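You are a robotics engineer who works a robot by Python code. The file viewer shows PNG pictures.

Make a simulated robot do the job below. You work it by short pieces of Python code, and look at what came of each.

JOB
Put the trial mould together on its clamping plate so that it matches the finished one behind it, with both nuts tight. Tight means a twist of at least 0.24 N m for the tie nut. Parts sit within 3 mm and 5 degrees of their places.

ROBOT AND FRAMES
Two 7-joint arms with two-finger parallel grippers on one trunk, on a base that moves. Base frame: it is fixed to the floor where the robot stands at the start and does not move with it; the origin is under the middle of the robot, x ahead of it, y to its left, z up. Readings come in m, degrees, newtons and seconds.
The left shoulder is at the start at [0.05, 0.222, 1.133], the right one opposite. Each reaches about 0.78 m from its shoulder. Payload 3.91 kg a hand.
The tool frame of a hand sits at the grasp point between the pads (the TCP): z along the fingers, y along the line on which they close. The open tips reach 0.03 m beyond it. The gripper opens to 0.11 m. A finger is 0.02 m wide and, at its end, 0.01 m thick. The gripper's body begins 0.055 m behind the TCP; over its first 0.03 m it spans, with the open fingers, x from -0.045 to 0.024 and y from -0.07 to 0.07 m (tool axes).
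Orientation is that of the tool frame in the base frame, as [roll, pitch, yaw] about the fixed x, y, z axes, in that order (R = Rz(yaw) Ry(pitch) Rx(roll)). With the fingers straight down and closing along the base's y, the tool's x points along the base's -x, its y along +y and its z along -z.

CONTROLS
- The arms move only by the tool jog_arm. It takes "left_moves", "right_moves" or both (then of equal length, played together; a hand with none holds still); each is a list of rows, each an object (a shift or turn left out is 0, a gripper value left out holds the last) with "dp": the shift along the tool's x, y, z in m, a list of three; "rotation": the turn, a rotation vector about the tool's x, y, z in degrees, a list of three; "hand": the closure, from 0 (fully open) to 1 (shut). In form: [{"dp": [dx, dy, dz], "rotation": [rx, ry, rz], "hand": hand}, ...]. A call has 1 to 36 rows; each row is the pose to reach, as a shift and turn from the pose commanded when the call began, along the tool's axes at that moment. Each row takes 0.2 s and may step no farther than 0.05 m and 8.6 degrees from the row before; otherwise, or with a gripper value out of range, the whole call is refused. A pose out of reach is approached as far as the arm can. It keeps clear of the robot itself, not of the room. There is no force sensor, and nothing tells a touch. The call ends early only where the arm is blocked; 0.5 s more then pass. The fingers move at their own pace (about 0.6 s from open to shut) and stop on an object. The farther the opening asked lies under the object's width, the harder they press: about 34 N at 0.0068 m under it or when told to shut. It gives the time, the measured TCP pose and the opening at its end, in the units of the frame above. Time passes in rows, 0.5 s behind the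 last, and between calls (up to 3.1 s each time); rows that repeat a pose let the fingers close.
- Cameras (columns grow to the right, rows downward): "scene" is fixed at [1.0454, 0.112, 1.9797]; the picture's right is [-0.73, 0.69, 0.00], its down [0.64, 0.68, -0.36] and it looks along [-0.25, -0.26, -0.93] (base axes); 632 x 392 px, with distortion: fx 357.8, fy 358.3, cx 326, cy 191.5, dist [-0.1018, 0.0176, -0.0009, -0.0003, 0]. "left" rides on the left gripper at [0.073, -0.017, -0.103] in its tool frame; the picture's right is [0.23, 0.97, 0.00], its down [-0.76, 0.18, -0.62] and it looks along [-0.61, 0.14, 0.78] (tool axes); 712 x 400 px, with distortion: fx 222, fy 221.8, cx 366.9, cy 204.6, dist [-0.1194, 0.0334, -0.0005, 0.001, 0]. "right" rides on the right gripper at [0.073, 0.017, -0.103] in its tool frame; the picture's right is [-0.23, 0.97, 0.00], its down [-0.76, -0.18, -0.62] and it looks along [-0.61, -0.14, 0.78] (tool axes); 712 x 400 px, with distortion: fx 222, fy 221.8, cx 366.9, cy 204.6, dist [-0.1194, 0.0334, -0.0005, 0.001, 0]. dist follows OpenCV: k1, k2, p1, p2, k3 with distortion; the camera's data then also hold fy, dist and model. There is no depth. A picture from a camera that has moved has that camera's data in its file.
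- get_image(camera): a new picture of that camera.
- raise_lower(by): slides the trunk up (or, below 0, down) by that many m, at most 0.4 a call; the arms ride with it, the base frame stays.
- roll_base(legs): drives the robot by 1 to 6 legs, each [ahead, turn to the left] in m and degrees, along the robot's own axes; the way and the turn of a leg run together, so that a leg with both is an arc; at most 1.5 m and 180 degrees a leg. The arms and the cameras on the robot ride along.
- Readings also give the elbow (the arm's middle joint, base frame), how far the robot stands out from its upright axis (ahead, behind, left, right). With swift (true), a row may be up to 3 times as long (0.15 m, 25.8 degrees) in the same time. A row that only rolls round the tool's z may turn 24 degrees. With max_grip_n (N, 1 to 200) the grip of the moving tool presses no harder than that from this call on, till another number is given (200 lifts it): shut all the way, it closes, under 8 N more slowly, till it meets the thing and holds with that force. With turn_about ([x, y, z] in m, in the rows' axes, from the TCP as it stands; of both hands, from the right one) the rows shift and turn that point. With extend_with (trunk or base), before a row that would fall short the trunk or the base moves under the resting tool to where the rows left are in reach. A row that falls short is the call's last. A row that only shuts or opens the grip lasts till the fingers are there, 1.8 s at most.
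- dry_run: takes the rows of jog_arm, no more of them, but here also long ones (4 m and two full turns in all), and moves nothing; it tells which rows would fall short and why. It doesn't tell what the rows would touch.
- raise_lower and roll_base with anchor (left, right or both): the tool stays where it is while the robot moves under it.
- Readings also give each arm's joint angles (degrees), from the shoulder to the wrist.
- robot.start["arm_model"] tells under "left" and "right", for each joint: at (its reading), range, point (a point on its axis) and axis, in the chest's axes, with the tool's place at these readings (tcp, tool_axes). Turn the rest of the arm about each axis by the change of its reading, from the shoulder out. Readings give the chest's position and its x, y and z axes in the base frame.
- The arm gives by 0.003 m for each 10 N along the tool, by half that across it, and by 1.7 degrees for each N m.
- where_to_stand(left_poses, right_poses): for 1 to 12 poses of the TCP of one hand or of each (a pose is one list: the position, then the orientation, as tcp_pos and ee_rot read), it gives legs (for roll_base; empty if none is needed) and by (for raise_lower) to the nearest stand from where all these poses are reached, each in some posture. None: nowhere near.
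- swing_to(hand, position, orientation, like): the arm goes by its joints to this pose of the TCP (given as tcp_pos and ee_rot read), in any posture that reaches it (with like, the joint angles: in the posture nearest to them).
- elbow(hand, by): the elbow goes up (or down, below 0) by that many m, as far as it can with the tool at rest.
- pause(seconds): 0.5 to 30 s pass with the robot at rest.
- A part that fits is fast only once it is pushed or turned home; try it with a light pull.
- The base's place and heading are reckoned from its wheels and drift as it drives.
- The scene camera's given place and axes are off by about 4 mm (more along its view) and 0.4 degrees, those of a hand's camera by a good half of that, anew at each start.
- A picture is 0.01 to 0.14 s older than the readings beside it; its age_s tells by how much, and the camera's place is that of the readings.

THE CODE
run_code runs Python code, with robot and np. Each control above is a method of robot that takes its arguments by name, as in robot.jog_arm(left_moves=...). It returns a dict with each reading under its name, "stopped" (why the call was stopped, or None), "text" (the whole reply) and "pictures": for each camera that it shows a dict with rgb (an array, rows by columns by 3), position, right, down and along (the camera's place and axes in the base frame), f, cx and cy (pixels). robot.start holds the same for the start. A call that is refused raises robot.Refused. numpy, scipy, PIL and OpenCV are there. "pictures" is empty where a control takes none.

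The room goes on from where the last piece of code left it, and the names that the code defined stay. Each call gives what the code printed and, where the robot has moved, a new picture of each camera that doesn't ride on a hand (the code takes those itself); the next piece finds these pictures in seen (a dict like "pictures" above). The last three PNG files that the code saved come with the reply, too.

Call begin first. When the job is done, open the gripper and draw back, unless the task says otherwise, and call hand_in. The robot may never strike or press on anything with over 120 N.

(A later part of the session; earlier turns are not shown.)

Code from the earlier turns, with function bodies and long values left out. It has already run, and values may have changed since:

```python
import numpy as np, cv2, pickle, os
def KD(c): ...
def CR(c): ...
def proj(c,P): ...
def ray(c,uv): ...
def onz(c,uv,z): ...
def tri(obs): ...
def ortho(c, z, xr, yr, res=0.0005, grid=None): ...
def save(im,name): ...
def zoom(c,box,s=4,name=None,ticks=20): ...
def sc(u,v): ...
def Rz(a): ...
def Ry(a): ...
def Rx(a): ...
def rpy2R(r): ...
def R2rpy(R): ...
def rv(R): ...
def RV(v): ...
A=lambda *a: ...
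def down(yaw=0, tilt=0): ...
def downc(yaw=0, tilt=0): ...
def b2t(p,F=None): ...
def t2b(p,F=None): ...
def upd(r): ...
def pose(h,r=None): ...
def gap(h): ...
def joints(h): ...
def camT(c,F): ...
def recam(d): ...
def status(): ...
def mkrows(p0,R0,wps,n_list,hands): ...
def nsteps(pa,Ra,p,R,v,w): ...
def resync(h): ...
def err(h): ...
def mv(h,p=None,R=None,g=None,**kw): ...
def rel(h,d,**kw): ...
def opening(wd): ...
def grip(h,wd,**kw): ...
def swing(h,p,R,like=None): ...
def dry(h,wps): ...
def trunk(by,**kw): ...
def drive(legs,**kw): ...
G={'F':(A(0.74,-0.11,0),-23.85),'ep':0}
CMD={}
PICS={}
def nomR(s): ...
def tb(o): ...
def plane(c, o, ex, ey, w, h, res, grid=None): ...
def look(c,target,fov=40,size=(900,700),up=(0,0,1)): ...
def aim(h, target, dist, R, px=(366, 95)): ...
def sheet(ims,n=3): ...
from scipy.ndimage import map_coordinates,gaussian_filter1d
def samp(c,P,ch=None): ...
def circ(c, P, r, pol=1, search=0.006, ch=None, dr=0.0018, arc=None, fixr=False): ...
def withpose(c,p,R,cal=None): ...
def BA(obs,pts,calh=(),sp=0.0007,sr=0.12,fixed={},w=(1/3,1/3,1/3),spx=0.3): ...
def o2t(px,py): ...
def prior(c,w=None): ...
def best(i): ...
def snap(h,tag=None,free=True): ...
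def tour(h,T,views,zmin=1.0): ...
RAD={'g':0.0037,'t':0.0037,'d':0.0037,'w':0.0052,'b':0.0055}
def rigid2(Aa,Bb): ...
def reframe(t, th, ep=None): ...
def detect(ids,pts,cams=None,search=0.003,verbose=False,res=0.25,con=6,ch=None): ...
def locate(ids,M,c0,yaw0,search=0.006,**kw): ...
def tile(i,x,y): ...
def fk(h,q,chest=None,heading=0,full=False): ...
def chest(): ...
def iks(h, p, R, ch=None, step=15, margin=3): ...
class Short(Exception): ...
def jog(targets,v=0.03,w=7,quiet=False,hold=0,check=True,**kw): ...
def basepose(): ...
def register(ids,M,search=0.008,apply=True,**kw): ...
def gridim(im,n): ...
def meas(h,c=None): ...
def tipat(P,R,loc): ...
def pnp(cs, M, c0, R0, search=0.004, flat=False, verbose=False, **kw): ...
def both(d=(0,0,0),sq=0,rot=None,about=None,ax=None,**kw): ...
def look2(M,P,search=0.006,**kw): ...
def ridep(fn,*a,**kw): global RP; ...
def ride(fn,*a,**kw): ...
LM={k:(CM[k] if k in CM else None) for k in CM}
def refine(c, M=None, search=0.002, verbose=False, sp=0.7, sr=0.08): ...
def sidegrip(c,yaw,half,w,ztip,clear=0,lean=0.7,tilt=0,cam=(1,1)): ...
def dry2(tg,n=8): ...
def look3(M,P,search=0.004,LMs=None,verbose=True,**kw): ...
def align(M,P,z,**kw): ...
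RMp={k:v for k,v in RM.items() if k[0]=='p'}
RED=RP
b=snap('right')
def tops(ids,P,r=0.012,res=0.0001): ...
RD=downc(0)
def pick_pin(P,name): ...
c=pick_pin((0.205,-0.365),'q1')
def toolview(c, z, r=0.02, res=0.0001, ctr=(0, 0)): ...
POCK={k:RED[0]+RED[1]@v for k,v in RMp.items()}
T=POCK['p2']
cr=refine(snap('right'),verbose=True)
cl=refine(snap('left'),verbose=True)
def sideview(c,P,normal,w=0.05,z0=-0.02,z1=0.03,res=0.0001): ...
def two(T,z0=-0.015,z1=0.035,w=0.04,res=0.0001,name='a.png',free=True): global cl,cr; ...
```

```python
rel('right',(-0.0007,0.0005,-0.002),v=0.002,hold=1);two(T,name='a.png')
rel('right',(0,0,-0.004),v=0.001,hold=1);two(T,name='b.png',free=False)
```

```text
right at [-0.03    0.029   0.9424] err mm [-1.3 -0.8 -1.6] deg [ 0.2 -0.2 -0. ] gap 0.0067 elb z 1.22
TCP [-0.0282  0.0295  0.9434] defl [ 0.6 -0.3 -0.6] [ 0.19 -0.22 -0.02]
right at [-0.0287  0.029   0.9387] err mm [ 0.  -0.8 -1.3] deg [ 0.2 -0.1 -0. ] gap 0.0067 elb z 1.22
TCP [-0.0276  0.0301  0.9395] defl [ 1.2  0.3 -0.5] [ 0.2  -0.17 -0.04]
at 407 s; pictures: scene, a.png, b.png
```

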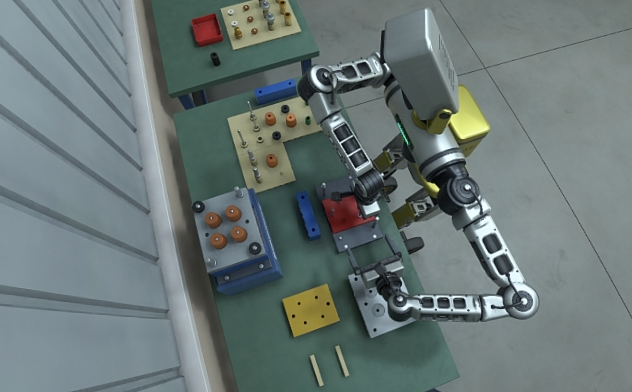

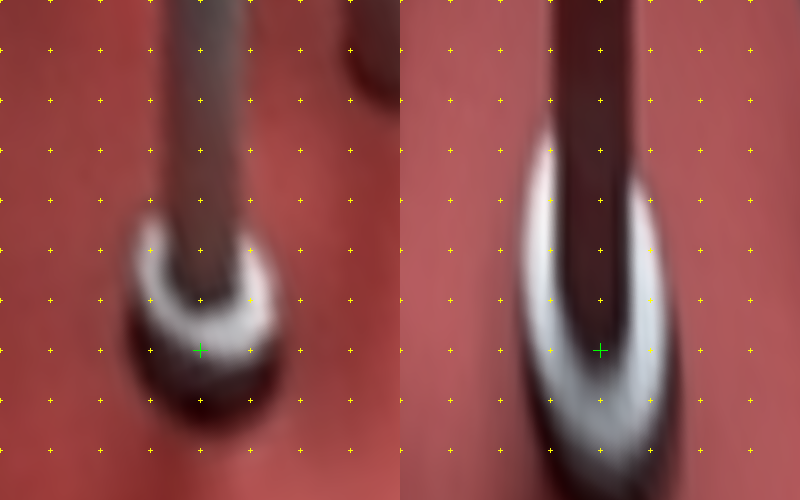

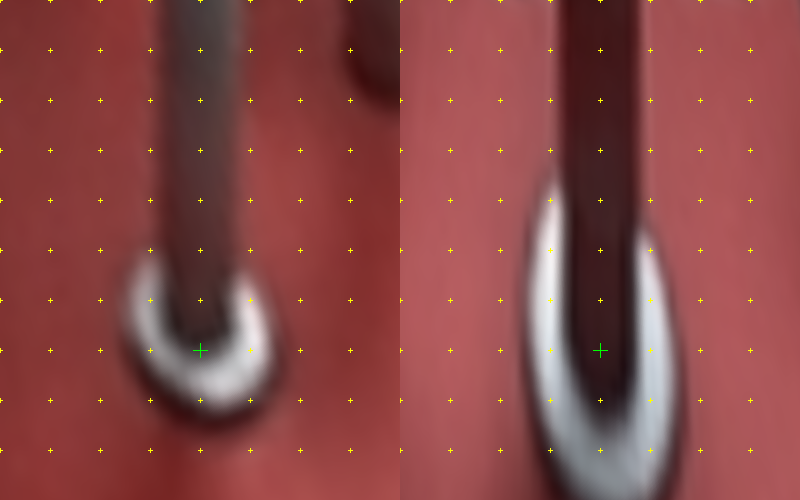

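```python
rel('right',(0,0,-0.002),v=0.001,hold=1);two(T,name='a.png',free=False)
rel('right',(0,0,-0.001),v=0.001,hold=1);two(T,name='b.png',free=False)
```

```text
right at [-0.0289  0.0304  0.9371] err mm [-0.2  0.6 -0.9] deg [ 0.2 -0.1 -0. ] gap 0.0067 elb z 1.21
TCP [-0.0275  0.0302  0.9378] defl [ 1.2  0.4 -0.2] [ 0.2  -0.2  -0.06]
right at [-0.0294  0.0308  0.9357] err mm [-0.6  1.  -1.3] deg [ 0.2 -0.2 -0. ] gap 0.0067 elb z 1.21
TCP [-0.0283  0.0305  0.9368] defl [ 0.4  0.7 -0.2] [ 0.2  -0.24 -0.05]
at 409 s; pictures: scene, a.png, b.png
```

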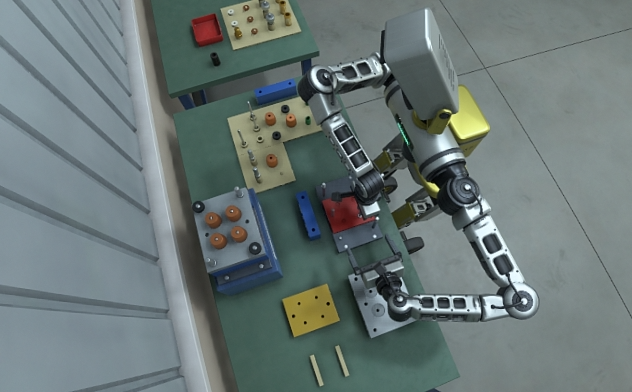

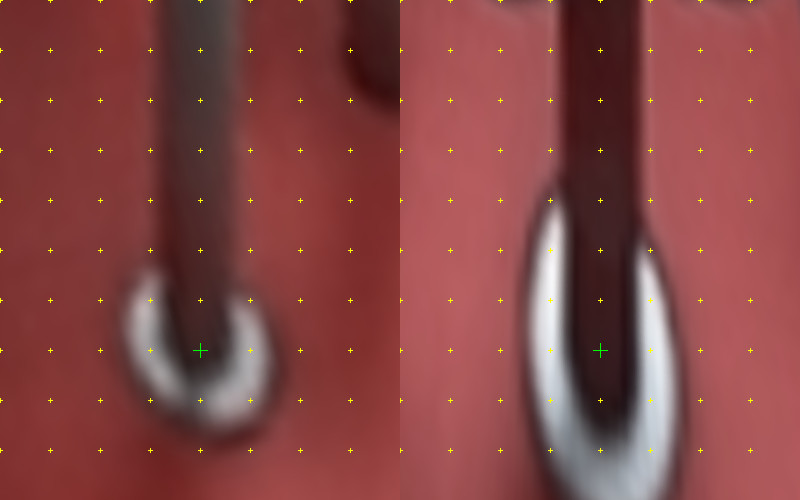

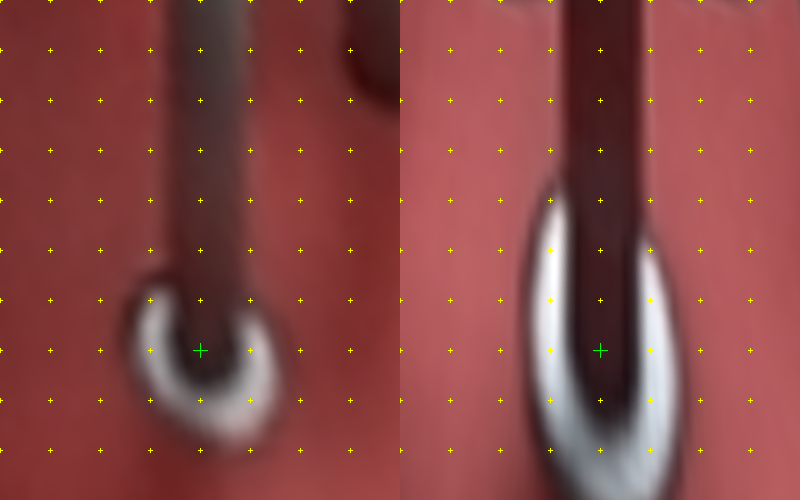

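```python
rel('right',(0.0003,-0.0003,-0.0005),v=0.001,hold=1);two(T,name='b.png',free=False)
grip('right',0.026)
rel('right',(0,0,0.07),v=0.012)
two(T,-0.015,0.115,0.04,0.00015)
```

```text
right at [-0.0294  0.0308  0.9357] err mm [-0.9  1.3 -0.8] deg [ 0.2 -0.2 -0. ] gap 0.0067 elb z 1.21
TCP [-0.0284  0.0305  0.9368] defl [0.1 1.  0.3] [ 0.2  -0.25 -0.03]
right at [-0.0285  0.0313  0.9357] err mm [-0.1  1.8 -0.8] deg [ 0.2 -0.2 -0. ] gap 0.0257 elb z 1.21
right at [-0.0313  0.0296  1.0047] err mm [-2.8  0.1 -1.8] deg [ 0.2 -0.2 -0. ] gap 0.0257 elb z 1.24
TCP [-0.0291  0.0296  1.0054] defl [-0.7  0.1 -1.1] [ 0.17 -0.21 -0.07]
at 411 s; pictures: scene, b.png, a.png
```

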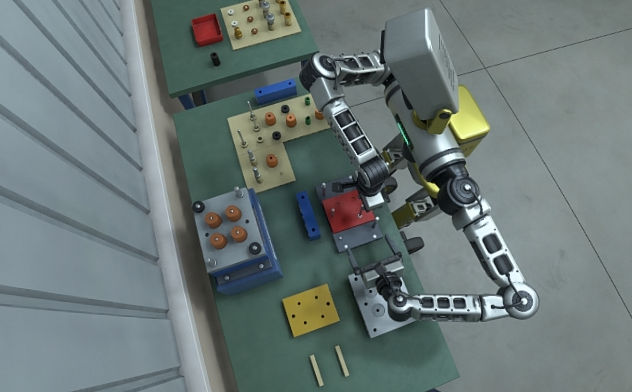

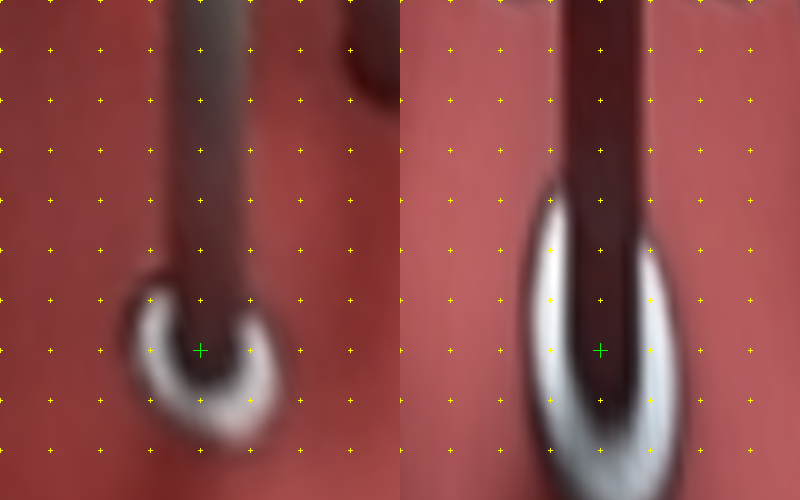

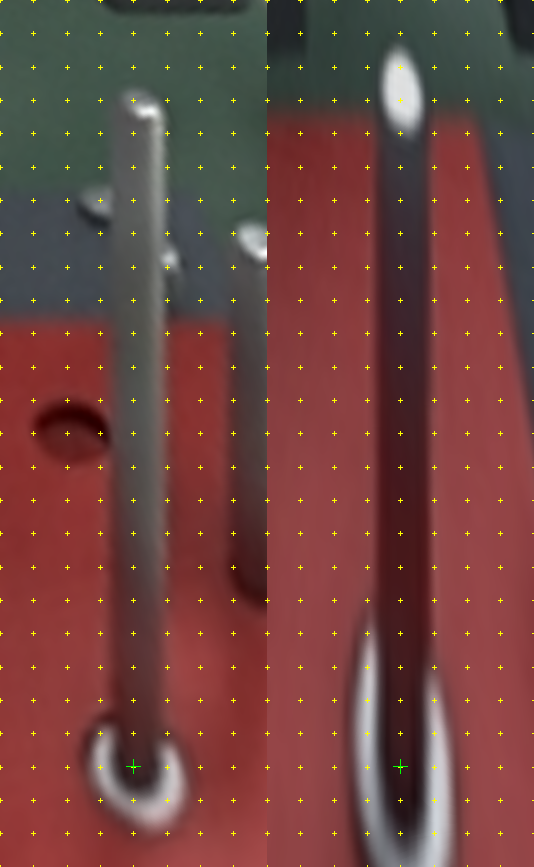

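```python
def rodline(c,P,z0,z1,r,search=0.003):
    # lateral offset of an upright rod near P as seen from c; returns (normal, offset, score)
    d=(A(P)-c['position'])*A(1,1,0);d/=np.linalg.norm(d);ex=np.cross(d,A(0,0,1))
    res=0.0001;a=np.arange(-(r+search+0.001),r+search+0.001,res);zs=np.linspace(z0,z1,15)
    Pp=A(P[0],P[1],0)+a[None,:,None]*ex+zs[:,None,None]*A(0,0,1)
    v=np.stack([samp(c,Pp,ch) for ch in np.eye(3)],-1)
    g=np.sqrt((gaussian_filter1d(np.nan_to_num(v),3,axis=1,order=1)**2).sum(-1))
    g=np.median(g,0);bestv=(-1,0,0)
    for rr in np.arange(r-0.0004,r+0.00041,0.00005):
        n=int(round(2*rr/res));s=np.sqrt(g[n:]*g[:-n]);k=s.argmax()
        if s[k]>bestv[0]: bestv=(s[k],(a[k]+a[k+n])/2,rr)
    return ex,bestv[1],bestv[0],bestv[2]
def rod(cs,P,z0,z1,r,search=0.003,verbose=True):
    L=[rodline(c,P,z0,z1,r,search) for c in cs]
    x=np.linalg.lstsq(A([l[0][:2] for l in L]),A([l[1] for l in L]),rcond=None)[0]
    if verbose: print('rod off mm',(x*1e3).round(2),'score',[round(float(l[2]),1) for l in L],'r',[round(l[3]*1e3,2) for l in L])
    return x
rod([cl,cr],T,0.875,0.895,0.0037);rod([cl,cr],T,0.92,0.93,0.0037)
def place_pin(T,zs=0.9368):
    mv('right',A(T[0],T[1],1.075),RD,v=0.025,quiet=True)
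    mv('right',A(T[0],T[1],zs+0.011),RD,v=0.012,hold=1,quiet=True)
    for k in range(4):
        two(T);x=rod([cl,cr],T,0.878,0.895,0.0037)
        dz=(zs+0.0065)-cr['p'][2]
        if np.linalg.norm(x)<0.0004 and k>0: break
        if np.linalg.norm(x)>0.003: raise Exception('far off')
        rel('right',(-x[0]*0.8,-x[1]*0.8,dz if k==0 else 0),v=0.002,hold=1,quiet=True)
    for k in range(3):
        rel('right',(0,0,-0.0022),v=0.0011,hold=1,quiet=True);two(T,free=False);x=rod([cl,cr],T,0.872,0.89,0.0037)
mv('right',A(T[0],T[1],1.05),quiet=True)
mv('right',A(0.205,-0.415,1.05),RD,quiet=True)
pick_pin((0.205,-0.415),'q2')
rel('right',(0,0,0.025),quiet=True)
T=POCK['p3'];place_pin(T)
```

```text
rod off mm [-0.4   0.51] score [3.0, 6.4] r [np.float64(4.1), np.float64(3.9)]
rod off mm [-0.63  0.41] score [1.8, 5.3] r [np.float64(3.8), np.float64(4.05)]
right at [ 0.2038 -0.4152  0.9176] err mm [-1.2 -0.2 -0.4] deg [ 0.1  0.1 -0. ] gap 0.03 elb z 1.14
offset [ 0.5 -0.7 -0.3]
right at [ 0.2037 -0.4153  0.9176] err mm [-1.3 -0.3 -0.4] deg [ 0.1  0.1 -0.1] gap 0.0073 elb z 1.14
right at [ 0.2046 -0.4157  1.0488] err mm [-0.4 -0.7 -1.2] deg [ 0.1  0.1 -0. ] gap 0.0073 elb z 1.18
TCP [-0.0284 -0.03    0.9461] defl [ 0.1 -0.3 -1.7] [-0.04  0.05 -0.02]
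rod off mm [ 1.12 -0.61] score [1.7, 8.1] r [np.float64(3.3), np.float64(3.95)]
TCP [-0.0289 -0.0292  0.9447] defl [ 0.6 -0.  -0.3] [ 0.01 -0.01 -0.03]
rod off mm [0.74 0.2 ] score [1.6, 8.4] r [np.float64(3.3), np.float64(3.95)]
TCP [-0.0289 -0.0296  0.9444] defl [ 1.1 -0.2 -0.6] [ 0.02  0.   -0.02]
rod off mm [ 0.68 -0.2 ] score [1.6, 8.5] r [np.float64(3.3), np.float64(3.95)]
TCP [-0.0297 -0.0292  0.9454] defl [ 0.8 -0.   0.4] [ 0.01 -0.02 -0.03]
rod off mm [-0.07  0.17] score [1.2, 7.7] r [np.float64(3.3), np.float64(3.95)]
TCP [-0.0297 -0.0293  0.9425] defl [ 0.8 -0.1 -0.3] [ 0.01 -0.   -0.04]
rod off mm [-0.52  0.22] score [1.6, 8.0] r [np.float64(3.35), np.float64(3.9)]
TCP [-0.0295 -0.0291  0.9398] defl [ 1.1  0.1 -0.8] [-0.08 -0.25 -0.02]
rod off mm [-0.1   0.33] score [1.6, 8.6] r [np.float64(3.35), np.float64(3.9)]
TCP [-0.0296 -0.0286  0.9385] defl [0.9 0.6 0.1] [-0.33 -0.38 -0.02]
rod off mm [0.02 0.45] score [1.6, 8.5] r [np.float64(3.35), np.float64(3.95)]
at 435 s; pictures: scene, a.png
```

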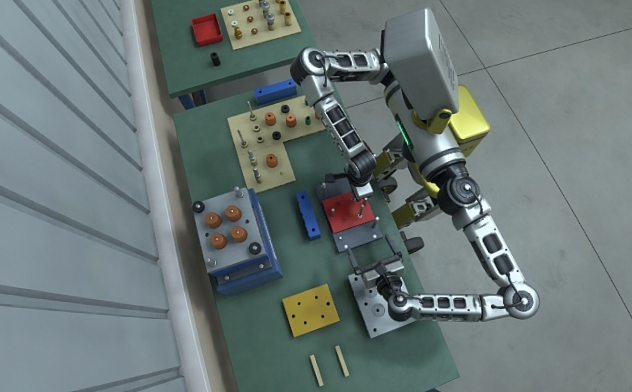

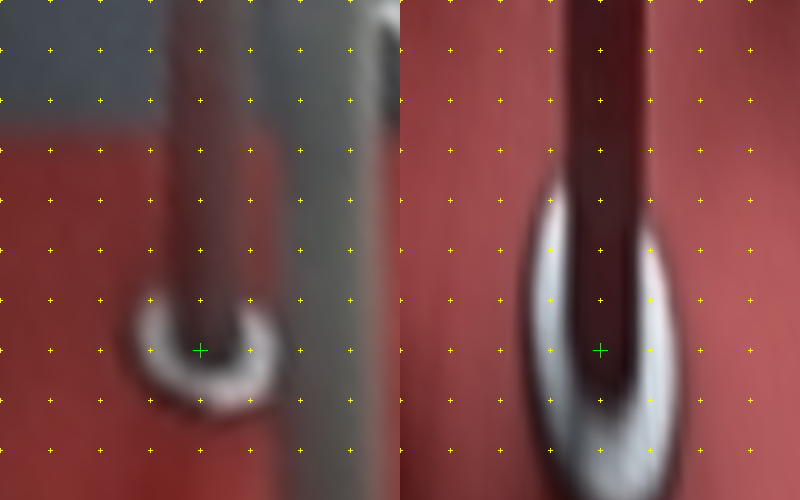

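```python
rel('right',(0.0012,-0.0004,-0.0016),v=0.001,hold=1);two(T,free=False,name='b.png');rod([cl,cr],T,0.872,0.89,0.004)
grip('right',0.026)
rel('right',(0,0,0.07),v=0.012)
two(T,-0.015,0.115,0.04,0.00015);rod([cl,cr],T,0.92,0.94,0.004)
```

```text
right at [-0.0312 -0.0301  0.9372] err mm [-1.8 -0.5  0.4] deg [-0.1 -0.1  0.1] gap 0.0073 elb z 1.23
TCP [-0.0291 -0.0291  0.9372] defl [0.3 0.5 0.4] [-0.08 -0.09  0.06]
rod off mm [0.23 0.16] score [1.4, 8.9] r [np.float64(3.6), np.float64(4.0)]
right at [-0.0284 -0.0292  0.9358] err mm [ 1.   0.4 -1. ] deg [-0.  -0.   0.1] gap 0.0262 elb z 1.23
right at [-0.0297 -0.0283  1.0049] err mm [-0.3  1.2 -1.9] deg [ 0.  -0.1  0.1] gap 0.0262 elb z 1.26
TCP [-0.0289 -0.0291  1.006 ] defl [ 0.5  0.5 -0.8] [-0.01 -0.07 -0.  ]
rod off mm [-0.47  0.26] score [2.2, 8.7] r [np.float64(3.8), np.float64(3.75)]
at 438 s; pictures: scene, b.png, a.png
```

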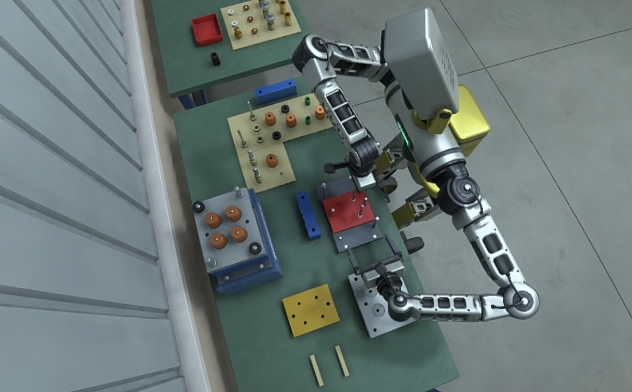

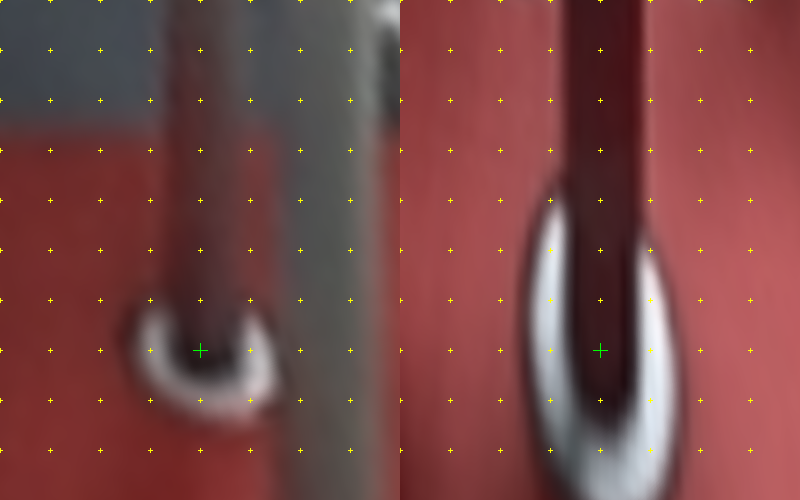

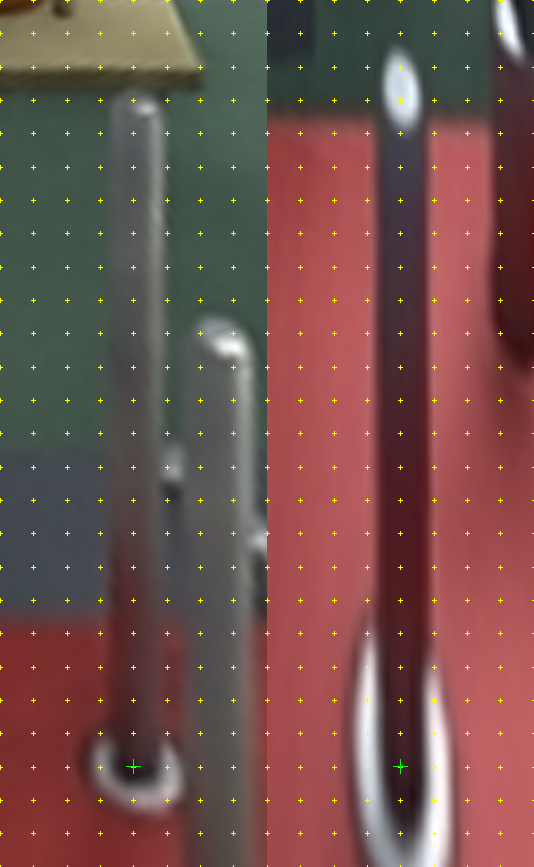

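```python
def hover_pin(T,zs=0.9368):
    mv('right',A(T[0],T[1],1.075),RD,v=0.025,quiet=True)
    mv('right',A(T[0],T[1],zs+0.012),RD,v=0.012,hold=1,quiet=True)
    mv('right',A(T[0],T[1],zs+0.008),RD,v=0.002,hold=1,quiet=True)
    two(T);rod([cl,cr],T,0.878,0.895,0.004)
mv('right',A(T[0],T[1],1.05),quiet=True)
mv('right',A(0.205,-0.465,1.05),RD,quiet=True)
pick_pin((0.2052,-0.465),'q3')
rel('right',(0,0,0.025),quiet=True)
T=POCK['p1'];hover_pin(T)
```

```text
right at [ 0.2048 -0.4645  0.9177] err mm [-0.4  0.5 -0.3] deg [0.2 0.2 0.2] gap 0.0301 elb z 1.13
offset [ 0.1 -0.7  0.1]
right at [ 0.2044 -0.4659  0.9177] err mm [-0.8 -0.9 -0.3] deg [-0.2 -0.2  0.1] gap 0.0069 elb z 1.13
right at [ 0.2043 -0.4633  1.0512] err mm [-0.9  1.7  1.2] deg [-0.2 -0.2  0.1] gap 0.0068 elb z 1.18
TCP [ 0.0275 -0.0309  0.9453] defl [ 0.  -0.8  0.5] [-0.17 -0.21  0.08]
rod off mm [-0.08 -1.16] score [0.9, 4.6] r [np.float64(3.65), np.float64(4.05)]
at 458 s; pictures: scene, a.png
```

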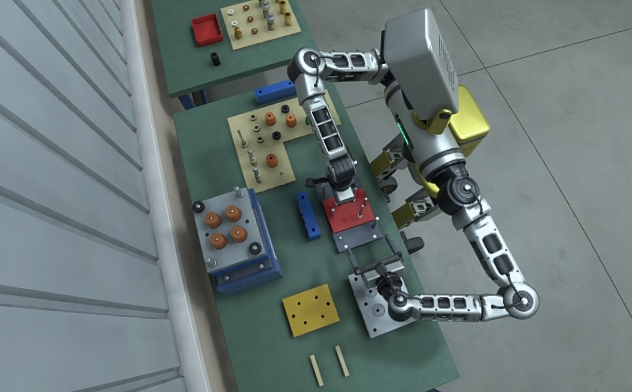

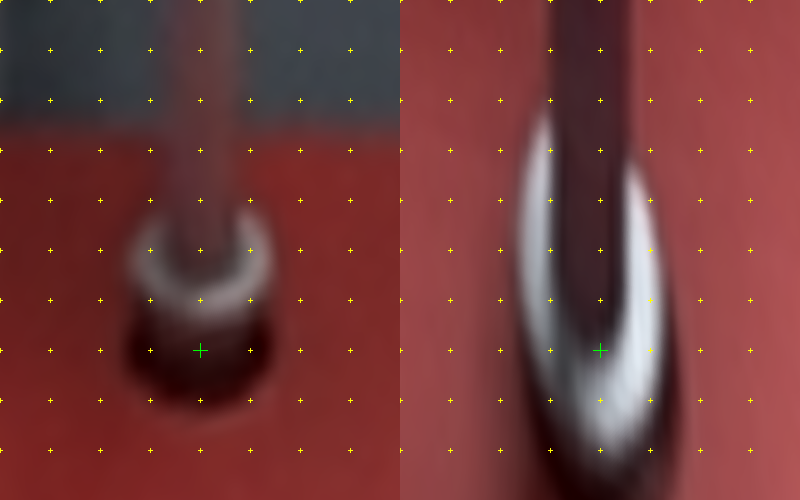

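```python
rel('right',(0.0001,0.0009,-0.002),v=0.002,hold=1,quiet=True);two(T,name='b.png');rod([cl,cr],T,0.878,0.895,0.004)
rel('right',(0,0,-0.0035),v=0.0012,hold=1,quiet=True);two(T,free=False);rod([cl,cr],T,0.872,0.89,0.004)
```

```text
TCP [ 0.027  -0.0291  0.9435] defl [-0.5  0.2  0.7] [-0.18 -0.21  0.07]
rod off mm [-0.64  0.75] score [1.1, 8.7] r [np.float64(3.6), np.float64(4.0)]
TCP [ 0.0275 -0.0293  0.9389] defl [-0.  -0.1 -0.4] [-0.19 -0.21  0.04]
rod off mm [-0.33  0.53] score [1.0, 4.8] r [np.float64(3.6), np.float64(3.95)]
at 460 s; pictures: scene, b.png, a.png
```

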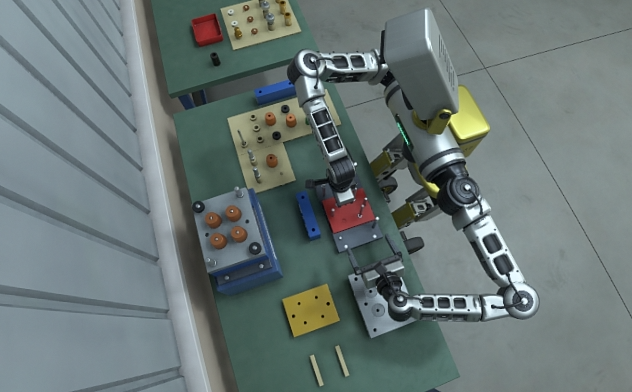

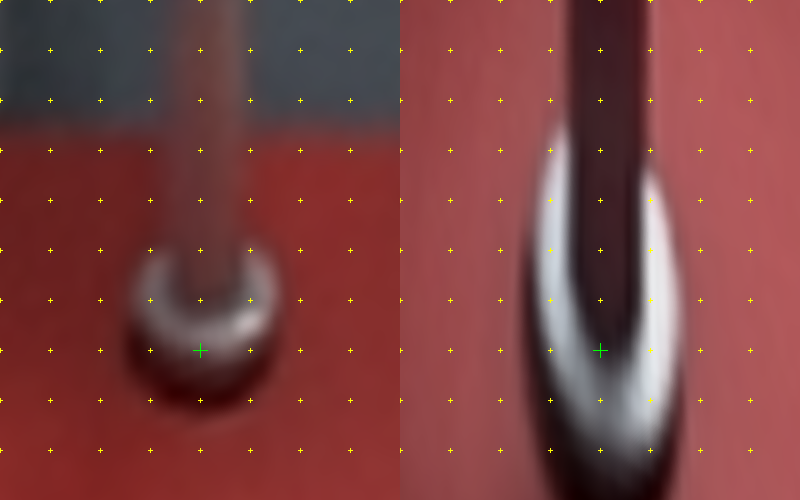

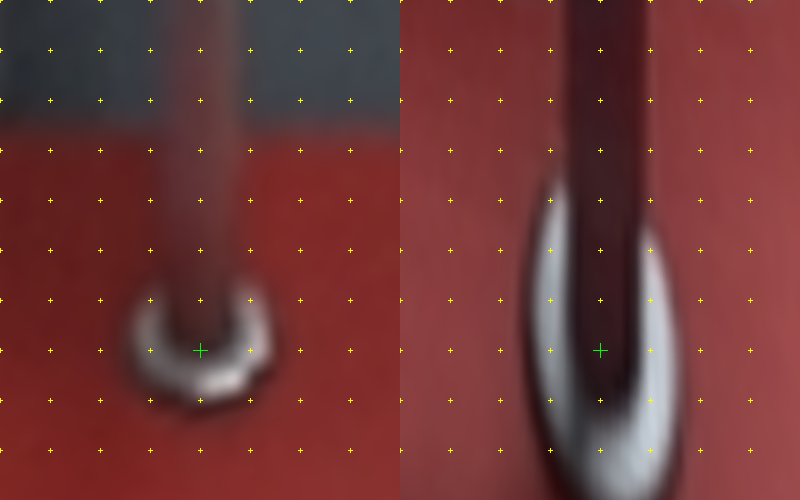

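```python
rel('right',(0,-0.0003,-0.0028),v=0.001,hold=1);two(T,free=False,name='b.png');rod([cl,cr],T,0.872,0.89,0.004)
grip('right',0.026)
rel('right',(0,0,0.07),v=0.012)
two(T,-0.015,0.115,0.04,0.00015,name='c.png');rod([cl,cr],T,0.92,0.94,0.004)
mv('right',A(T[0],T[1],1.05),quiet=True)
mv('right',A(0.2,-0.365,1.05),RD,quiet=True)
pick_pin((0.265,-0.365),'q4')
rel('right',(-0.07,0,0.025),quiet=True)
T=POCK['p0'];hover_pin(T)
```

```text
right at [ 0.027  -0.0291  0.936 ] err mm [-0.5  0.5 -0.5] deg [-0.2 -0.2  0.1] gap 0.0068 elb z 1.21
TCP [ 0.0275 -0.0294  0.9369] defl [-0.   0.2  0.4] [-0.18 -0.21  0.07]
rod off mm [-0.22  0.4 ] score [1.1, 4.6] r [np.float64(3.9), np.float64(4.05)]
right at [ 0.027  -0.0285  0.9354] err mm [-0.5  1.  -1.1] deg [-0.2 -0.2  0.1] gap 0.0257 elb z 1.21
right at [ 0.0246 -0.0287  1.0059] err mm [-3.   0.8 -0.6] deg [-0.2 -0.2  0.1] gap 0.0257 elb z 1.24
TCP [ 0.0257 -0.0289  1.0071] defl [-1.8  0.7  0.6] [-0.15 -0.22  0.11]
rod off mm [-0.01  0.26] score [2.7, 5.3] r [np.float64(3.8), np.float64(3.85)]
right at [ 0.2624 -0.3651  0.9193] err mm [-2.6 -0.1  1.3] deg [-0.2 -0.1  0.2] gap 0.0298 elb z 1.14
offset [ 1.2 -0.3 -0.5]
right at [ 0.2624 -0.3647  0.9192] err mm [-2.6  0.3  1.2] deg [-0.2 -0.1  0.2] gap 0.0071 elb z 1.14
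right at [ 0.2647 -0.3646  1.0507] err mm [-0.3  0.4  0.7] deg [ 0.  -0.1  0.2] gap 0.007 elb z 1.19
TCP [0.0278 0.0299 0.9441] defl [-0.2  0.1 -0.7] [-0.1  -0.12  0.09]
rod off mm [ 0.82 -0.18] score [2.1, 9.9] r [np.float64(4.1), np.float64(3.9)]
at 482 s; pictures: scene, b.png, c.png, a.png
```

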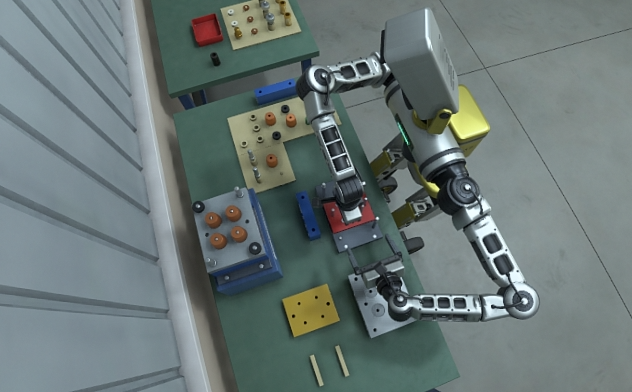

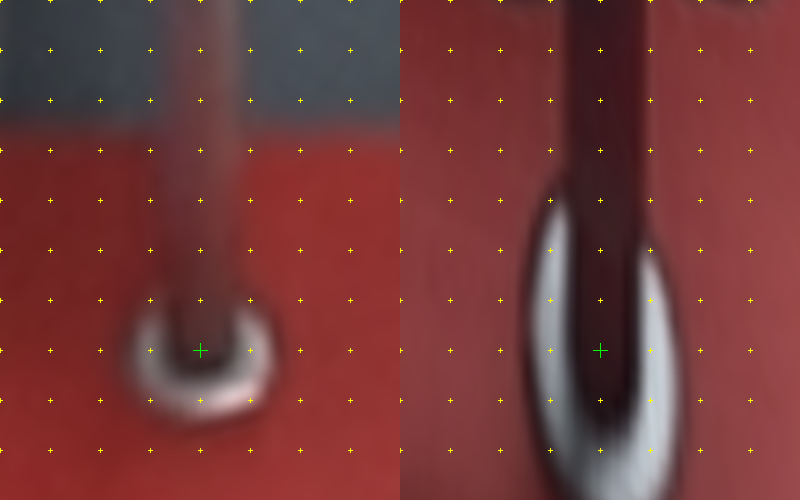

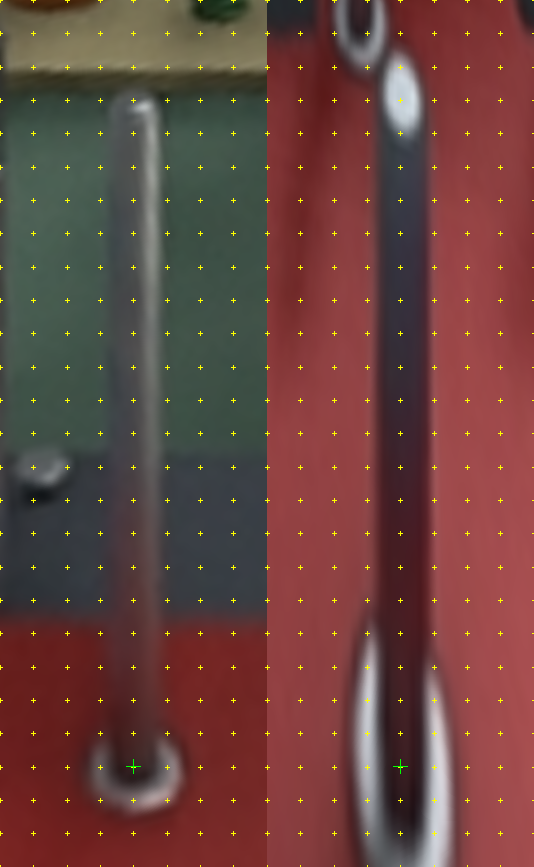

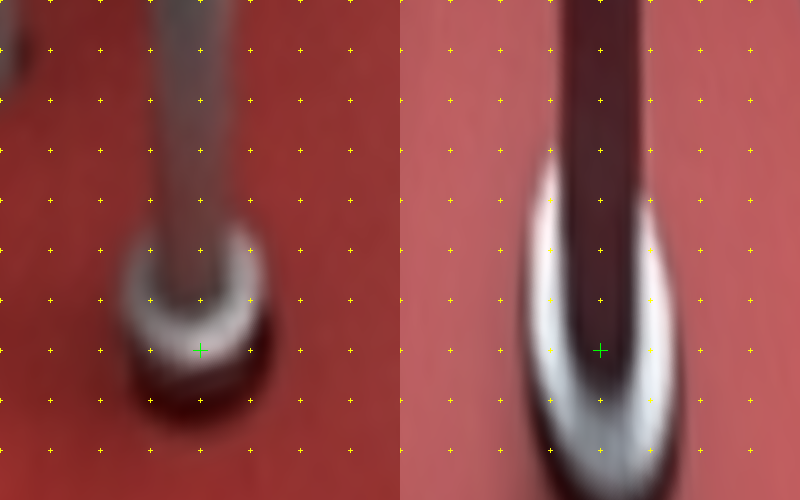

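```python
rel('right',(-0.0007,0.0001,-0.0015),v=0.002,hold=1,quiet=True);two(T,name='b.png');rod([cl,cr],T,0.878,0.895,0.004)
rel('right',(0,0,-0.0035),v=0.0012,hold=1,quiet=True);two(T,free=False);rod([cl,cr],T,0.872,0.89,0.004)
```

```text
TCP [0.0277 0.0298 0.9428] defl [ 0.4 -0.1 -0.5] [-0.09 -0.15  0.1 ]
rod off mm [ 0.77 -0.27] score [1.9, 9.5] r [np.float64(4.05), np.float64(3.9)]
TCP [0.0274 0.0306 0.9395] defl [ 0.1  0.7 -0.3] [-0.14 -0.12  0.11]
rod off mm [0.52 0.4 ] score [1.7, 4.9] r [np.float64(3.75), np.float64(4.0)]
at 483 s; pictures: scene, b.png, a.png
```

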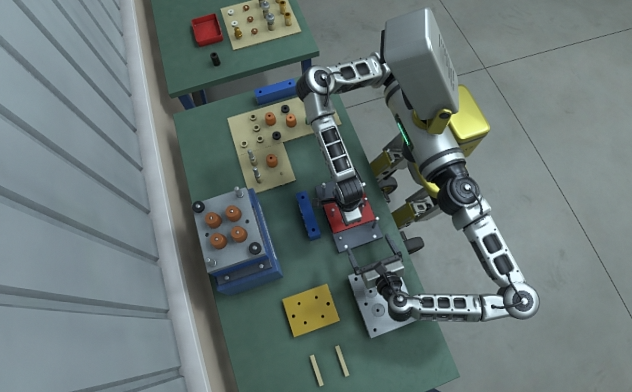

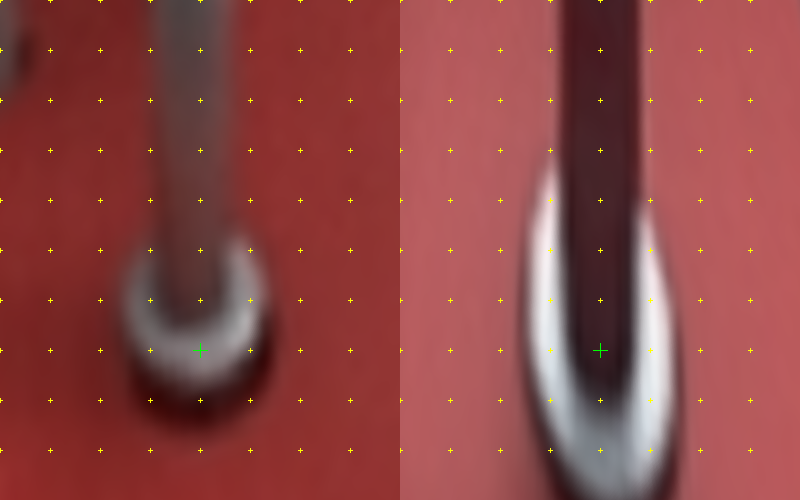

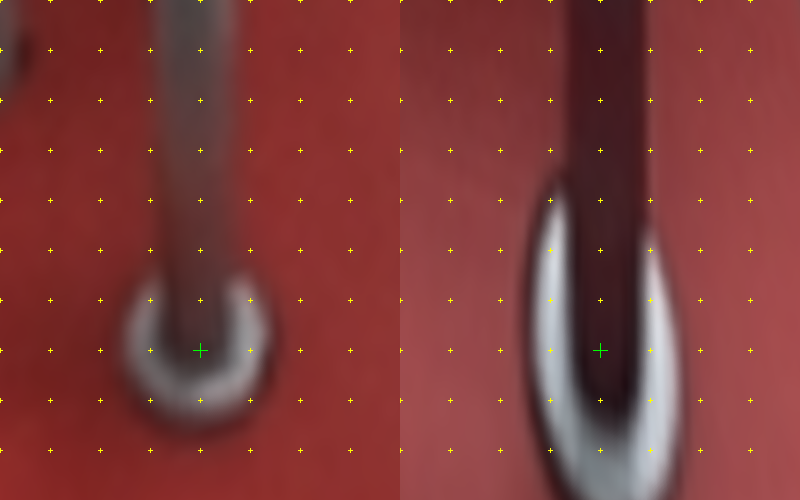

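```python
rel('right',(-0.0006,-0.0002,-0.0026),v=0.001,hold=1);two(T,free=False,name='b.png');rod([cl,cr],T,0.872,0.89,0.004)
grip('right',0.026)
rel('right',(0,0,0.09),v=0.012)
mv('left',A(0.02,0.22,1.06),downc(-90,30),quiet=True)
cs=[]
for P,Rr in[(A(-0.04,0,1.04),downc(0)),(A(0,-0.04,1.04),down(-90)),(A(0.04,0,1.04),down(0))]:
    mv('right',P,Rr,0.0,quiet=True);cs.append(refine(snap('right'),verbose=True))
RAD['q']=0.0028
TIP={}
for k,P in POCK.items():
    o=[]
    for c in cs:
        f=circ(c,(P[0],P[1],0.953),0.0028,-1,0.002,dr=0.001)
        if f:o.append((c,f['uv']))
    TIP[k],e=tri(o);print(k,TIP[k],((TIP[k]-RMp[k])*1e3)[:2].round(2),e)
save(sheet([ortho(c,0.953,(-0.05,0.05),(-0.05,0.05),0.0002) for c in cs],3),'a.png')
```

```text
right at [0.0271 0.0286 0.9383] err mm [ 0.5 -1.2  1.1] deg [ 0.  -0.1  0.2] gap 0.007 elb z 1.21
TCP [0.0271 0.0296 0.9376] defl [ 0.4 -0.1  0.4] [-0.05 -0.17  0.12]
rod off mm [ 0.13 -0.39] score [1.4, 9.9] r [np.float64(4.2), np.float64(3.95)]
right at [0.0265 0.0287 0.9383] err mm [-0.2 -1.   1.1] deg [ 0.  -0.1  0.2] gap 0.0259 elb z 1.21
right at [0.0268 0.0297 1.0269] err mm [ 0.1 -0.  -0.3] deg [ 0.  -0.1  0.2] gap 0.0259 elb z 1.24
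refine right [ 1.6  -0.72 -0.04  0.01 -0.08  0.02] ['gF', 'gN', 'tN', 'dF', 'dN', 'w1', 'w3', 'w4'] px 0.28
refine right [-0.08 -0.24  0.05  0.   -0.03  0.03] ['gF', 'gN', 'tF', 'dN', 'w2', 'w4', 'b1', 'b2'] px 0.56
refine right [ 0.81 -0.6  -0.02  0.   -0.02  0.08] ['gF', 'gN', 'tF', 'dF', 'dN', 'w1', 'w2', 'w4', 'b1', 'b2', 'bf'] px 0.29
p0 [0.0278 0.0295 0.9529] [-0.21 -0.55] [0.16, 0.17, 0.15]
p1 [ 0.027  -0.0298  0.9534] [-1.02  0.2 ] [0.27, 0.19, 0.25]
p2 [-0.0287  0.0308  0.9528] [-0.75  0.82] [0.2, 0.29, 0.26]
p3 [-0.0293 -0.0292  0.9529] [-1.33  0.82] [0.27, 0.13, 0.18]
at 496 s; pictures: scene, b.png, a.png
```

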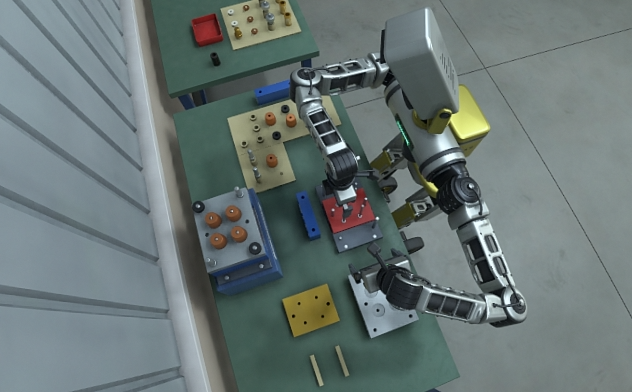

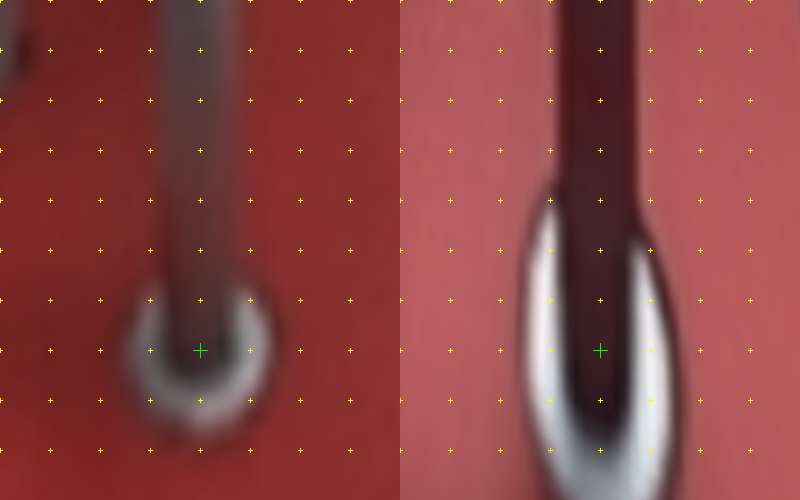

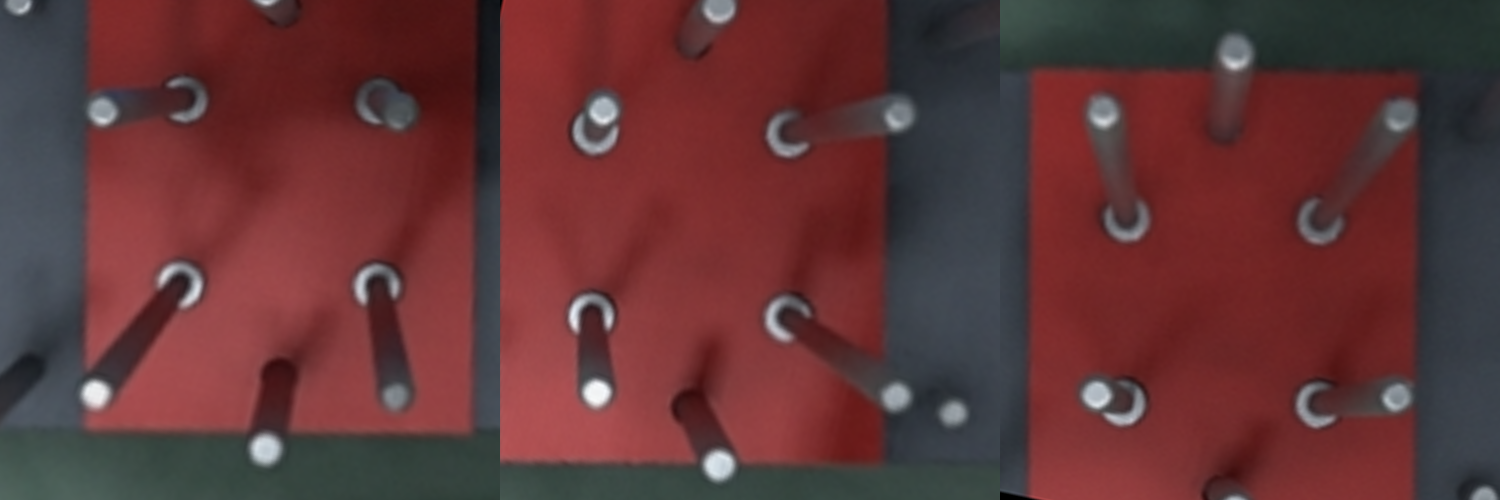

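```python
mv('right',A(0.04,-0.1,1.12),down(-90),quiet=True)
mv('right',A(0.04,-0.26,1.12),downc(0),1.0,quiet=True,max_grip_n=200)
mv('left',A(0.04,0.12,1.12),downc(0),1.0,quiet=True)
print(basepose())
drive([[-0.25,0],[0,40],[0.31,0],[0,-39.8],[0.015,0]]);status()
mv('left',A(0.0,0.12,1.08),downc(0));a=snap('left')
mv('right',A(0.0,-0.10,1.08),downc(0));b=snap('right')
register([a['id'],b['id']],LM,0.012,verbose=True)
print(basepose())
```

```text
(array([-0.2972, -0.0897]), np.float64(-0.31064313160575097))
STOPPED stopped in leg 3: the robot was blocked (the scanner: something stands in the base's way); the commanded pose is now the measured one
left [-0.1949  0.4792  1.1196] z [ 0.002 -0.003 -1.   ] y [ 0.644 -0.765  0.003] gap 0.0001 q [123.8  53.6 -87.2 113.6 -58.3 108.1  65.9] elb [-0.446  0.58   1.21 ]
right [0.0501 0.1891 1.1195] z [-0.002 -0.006 -1.   ] y [ 0.648 -0.762  0.003] gap 0.0 q [ 134.5   45.8 -100.4  112.1  -53.2   99.    66.1] elb [ 0.116 -0.087  1.253]
base [-0.3195  0.1015] 40.19 chest [-0.3183  0.1025  1.1014] out [0.439, 0.293, 0.511, 0.485] t 516.2
NOTE ['stopped in row 14 (right hand): the arm was blocked; the commanded pose is now the measured one']
Traceback (most recent call last):
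  File "code71", line 7, in <module>
    mv('left',A(0.0,0.12,1.08),downc(0));a=snap('left')
    ~~^^^^^^^^^^^^^^^^^^^^^^^^^^^^^^^^^^
Short: stopped in row 14 (right hand): the arm was blocked; the commanded pose is now the measured one
at 519 s; pictures: scene
```

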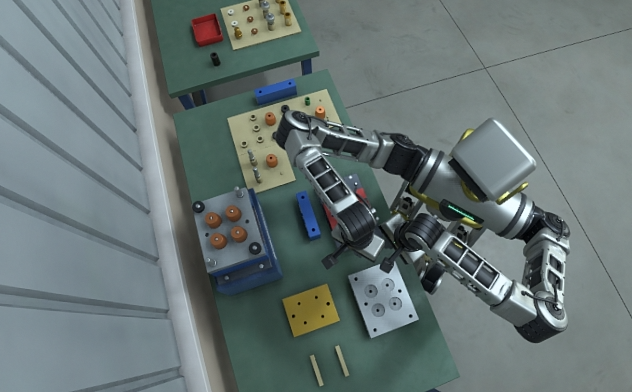

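```python
print(G['r']['text']);resync('left');resync('right');status()
a=snap('left',free=False);b=snap('right',free=False)
save(sheet([a['rgb'],b['rgb']],1),'a.png');zoom(snap('scene'),(280,130,520,330),4,'b.png')
```

```text
time_s: 519.2
left_tcp_pos: [0.7899, 0.0812, 1.0928]
left_ee_rot: [169.8, -4.7, -7.0]
left_finger_gap: 0.0001
left_joint angles: [119.9, -1.2, -82.3, 95.2, -61.5, 82.6, 76.0]
left_elbow: [0.7298, 0.3973, 1.252]
right_tcp_pos: [0.8654, 0.0429, 1.1197]
right_ee_rot: [-172.8, -0.1, 13.7]
right_finger_gap: 0.0
right_joint angles: [133.6, 53.0, -99.6, 113.9, -52.7, 95.9, 65.3]
right_elbow: [0.7988, -0.251, 1.2333]
left joints allow a turn about the tool's z of: [250.0, -140.0]
trunk travel left (down, up): [-0.343, 0.139]
robot x, y, heading: [0.4886, 0.1248, 16.2]
stands out: [0.437, 0.293, 0.293, 0.51]
chest position: [0.4901, 0.1267, 1.1013]
chest axes: [[0.9612, 0.2758, -0.0003], [-0.2758, 0.9612, -0.0018], [-0.0002, 0.0018, 1.0]]
stopped in row 14 (right hand): the arm was blocked; the commanded pose is now the measured one
left [-0.0267  0.1843  1.0928] z [ 0.129 -0.146 -0.981] y [ 0.274 -0.945  0.176] gap 0.0001 q [119.9  -1.2 -82.3  95.2 -61.5  82.6  76. ] elb [-0.21   0.449  1.252]
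right [0.0579 0.18   1.1197] z [-0.075  0.1   -0.992] y [ 0.607 -0.785 -0.125] gap 0.0 q [133.6  53.  -99.6 113.9 -52.7  95.9  65.3] elb [ 0.117 -0.116  1.233]
base [-0.3197  0.1017] 40.19 chest [-0.3191  0.104   1.1013] out [0.437, 0.293, 0.293, 0.51] t 519.2
at 519 s; pictures: a.png, b.png
```

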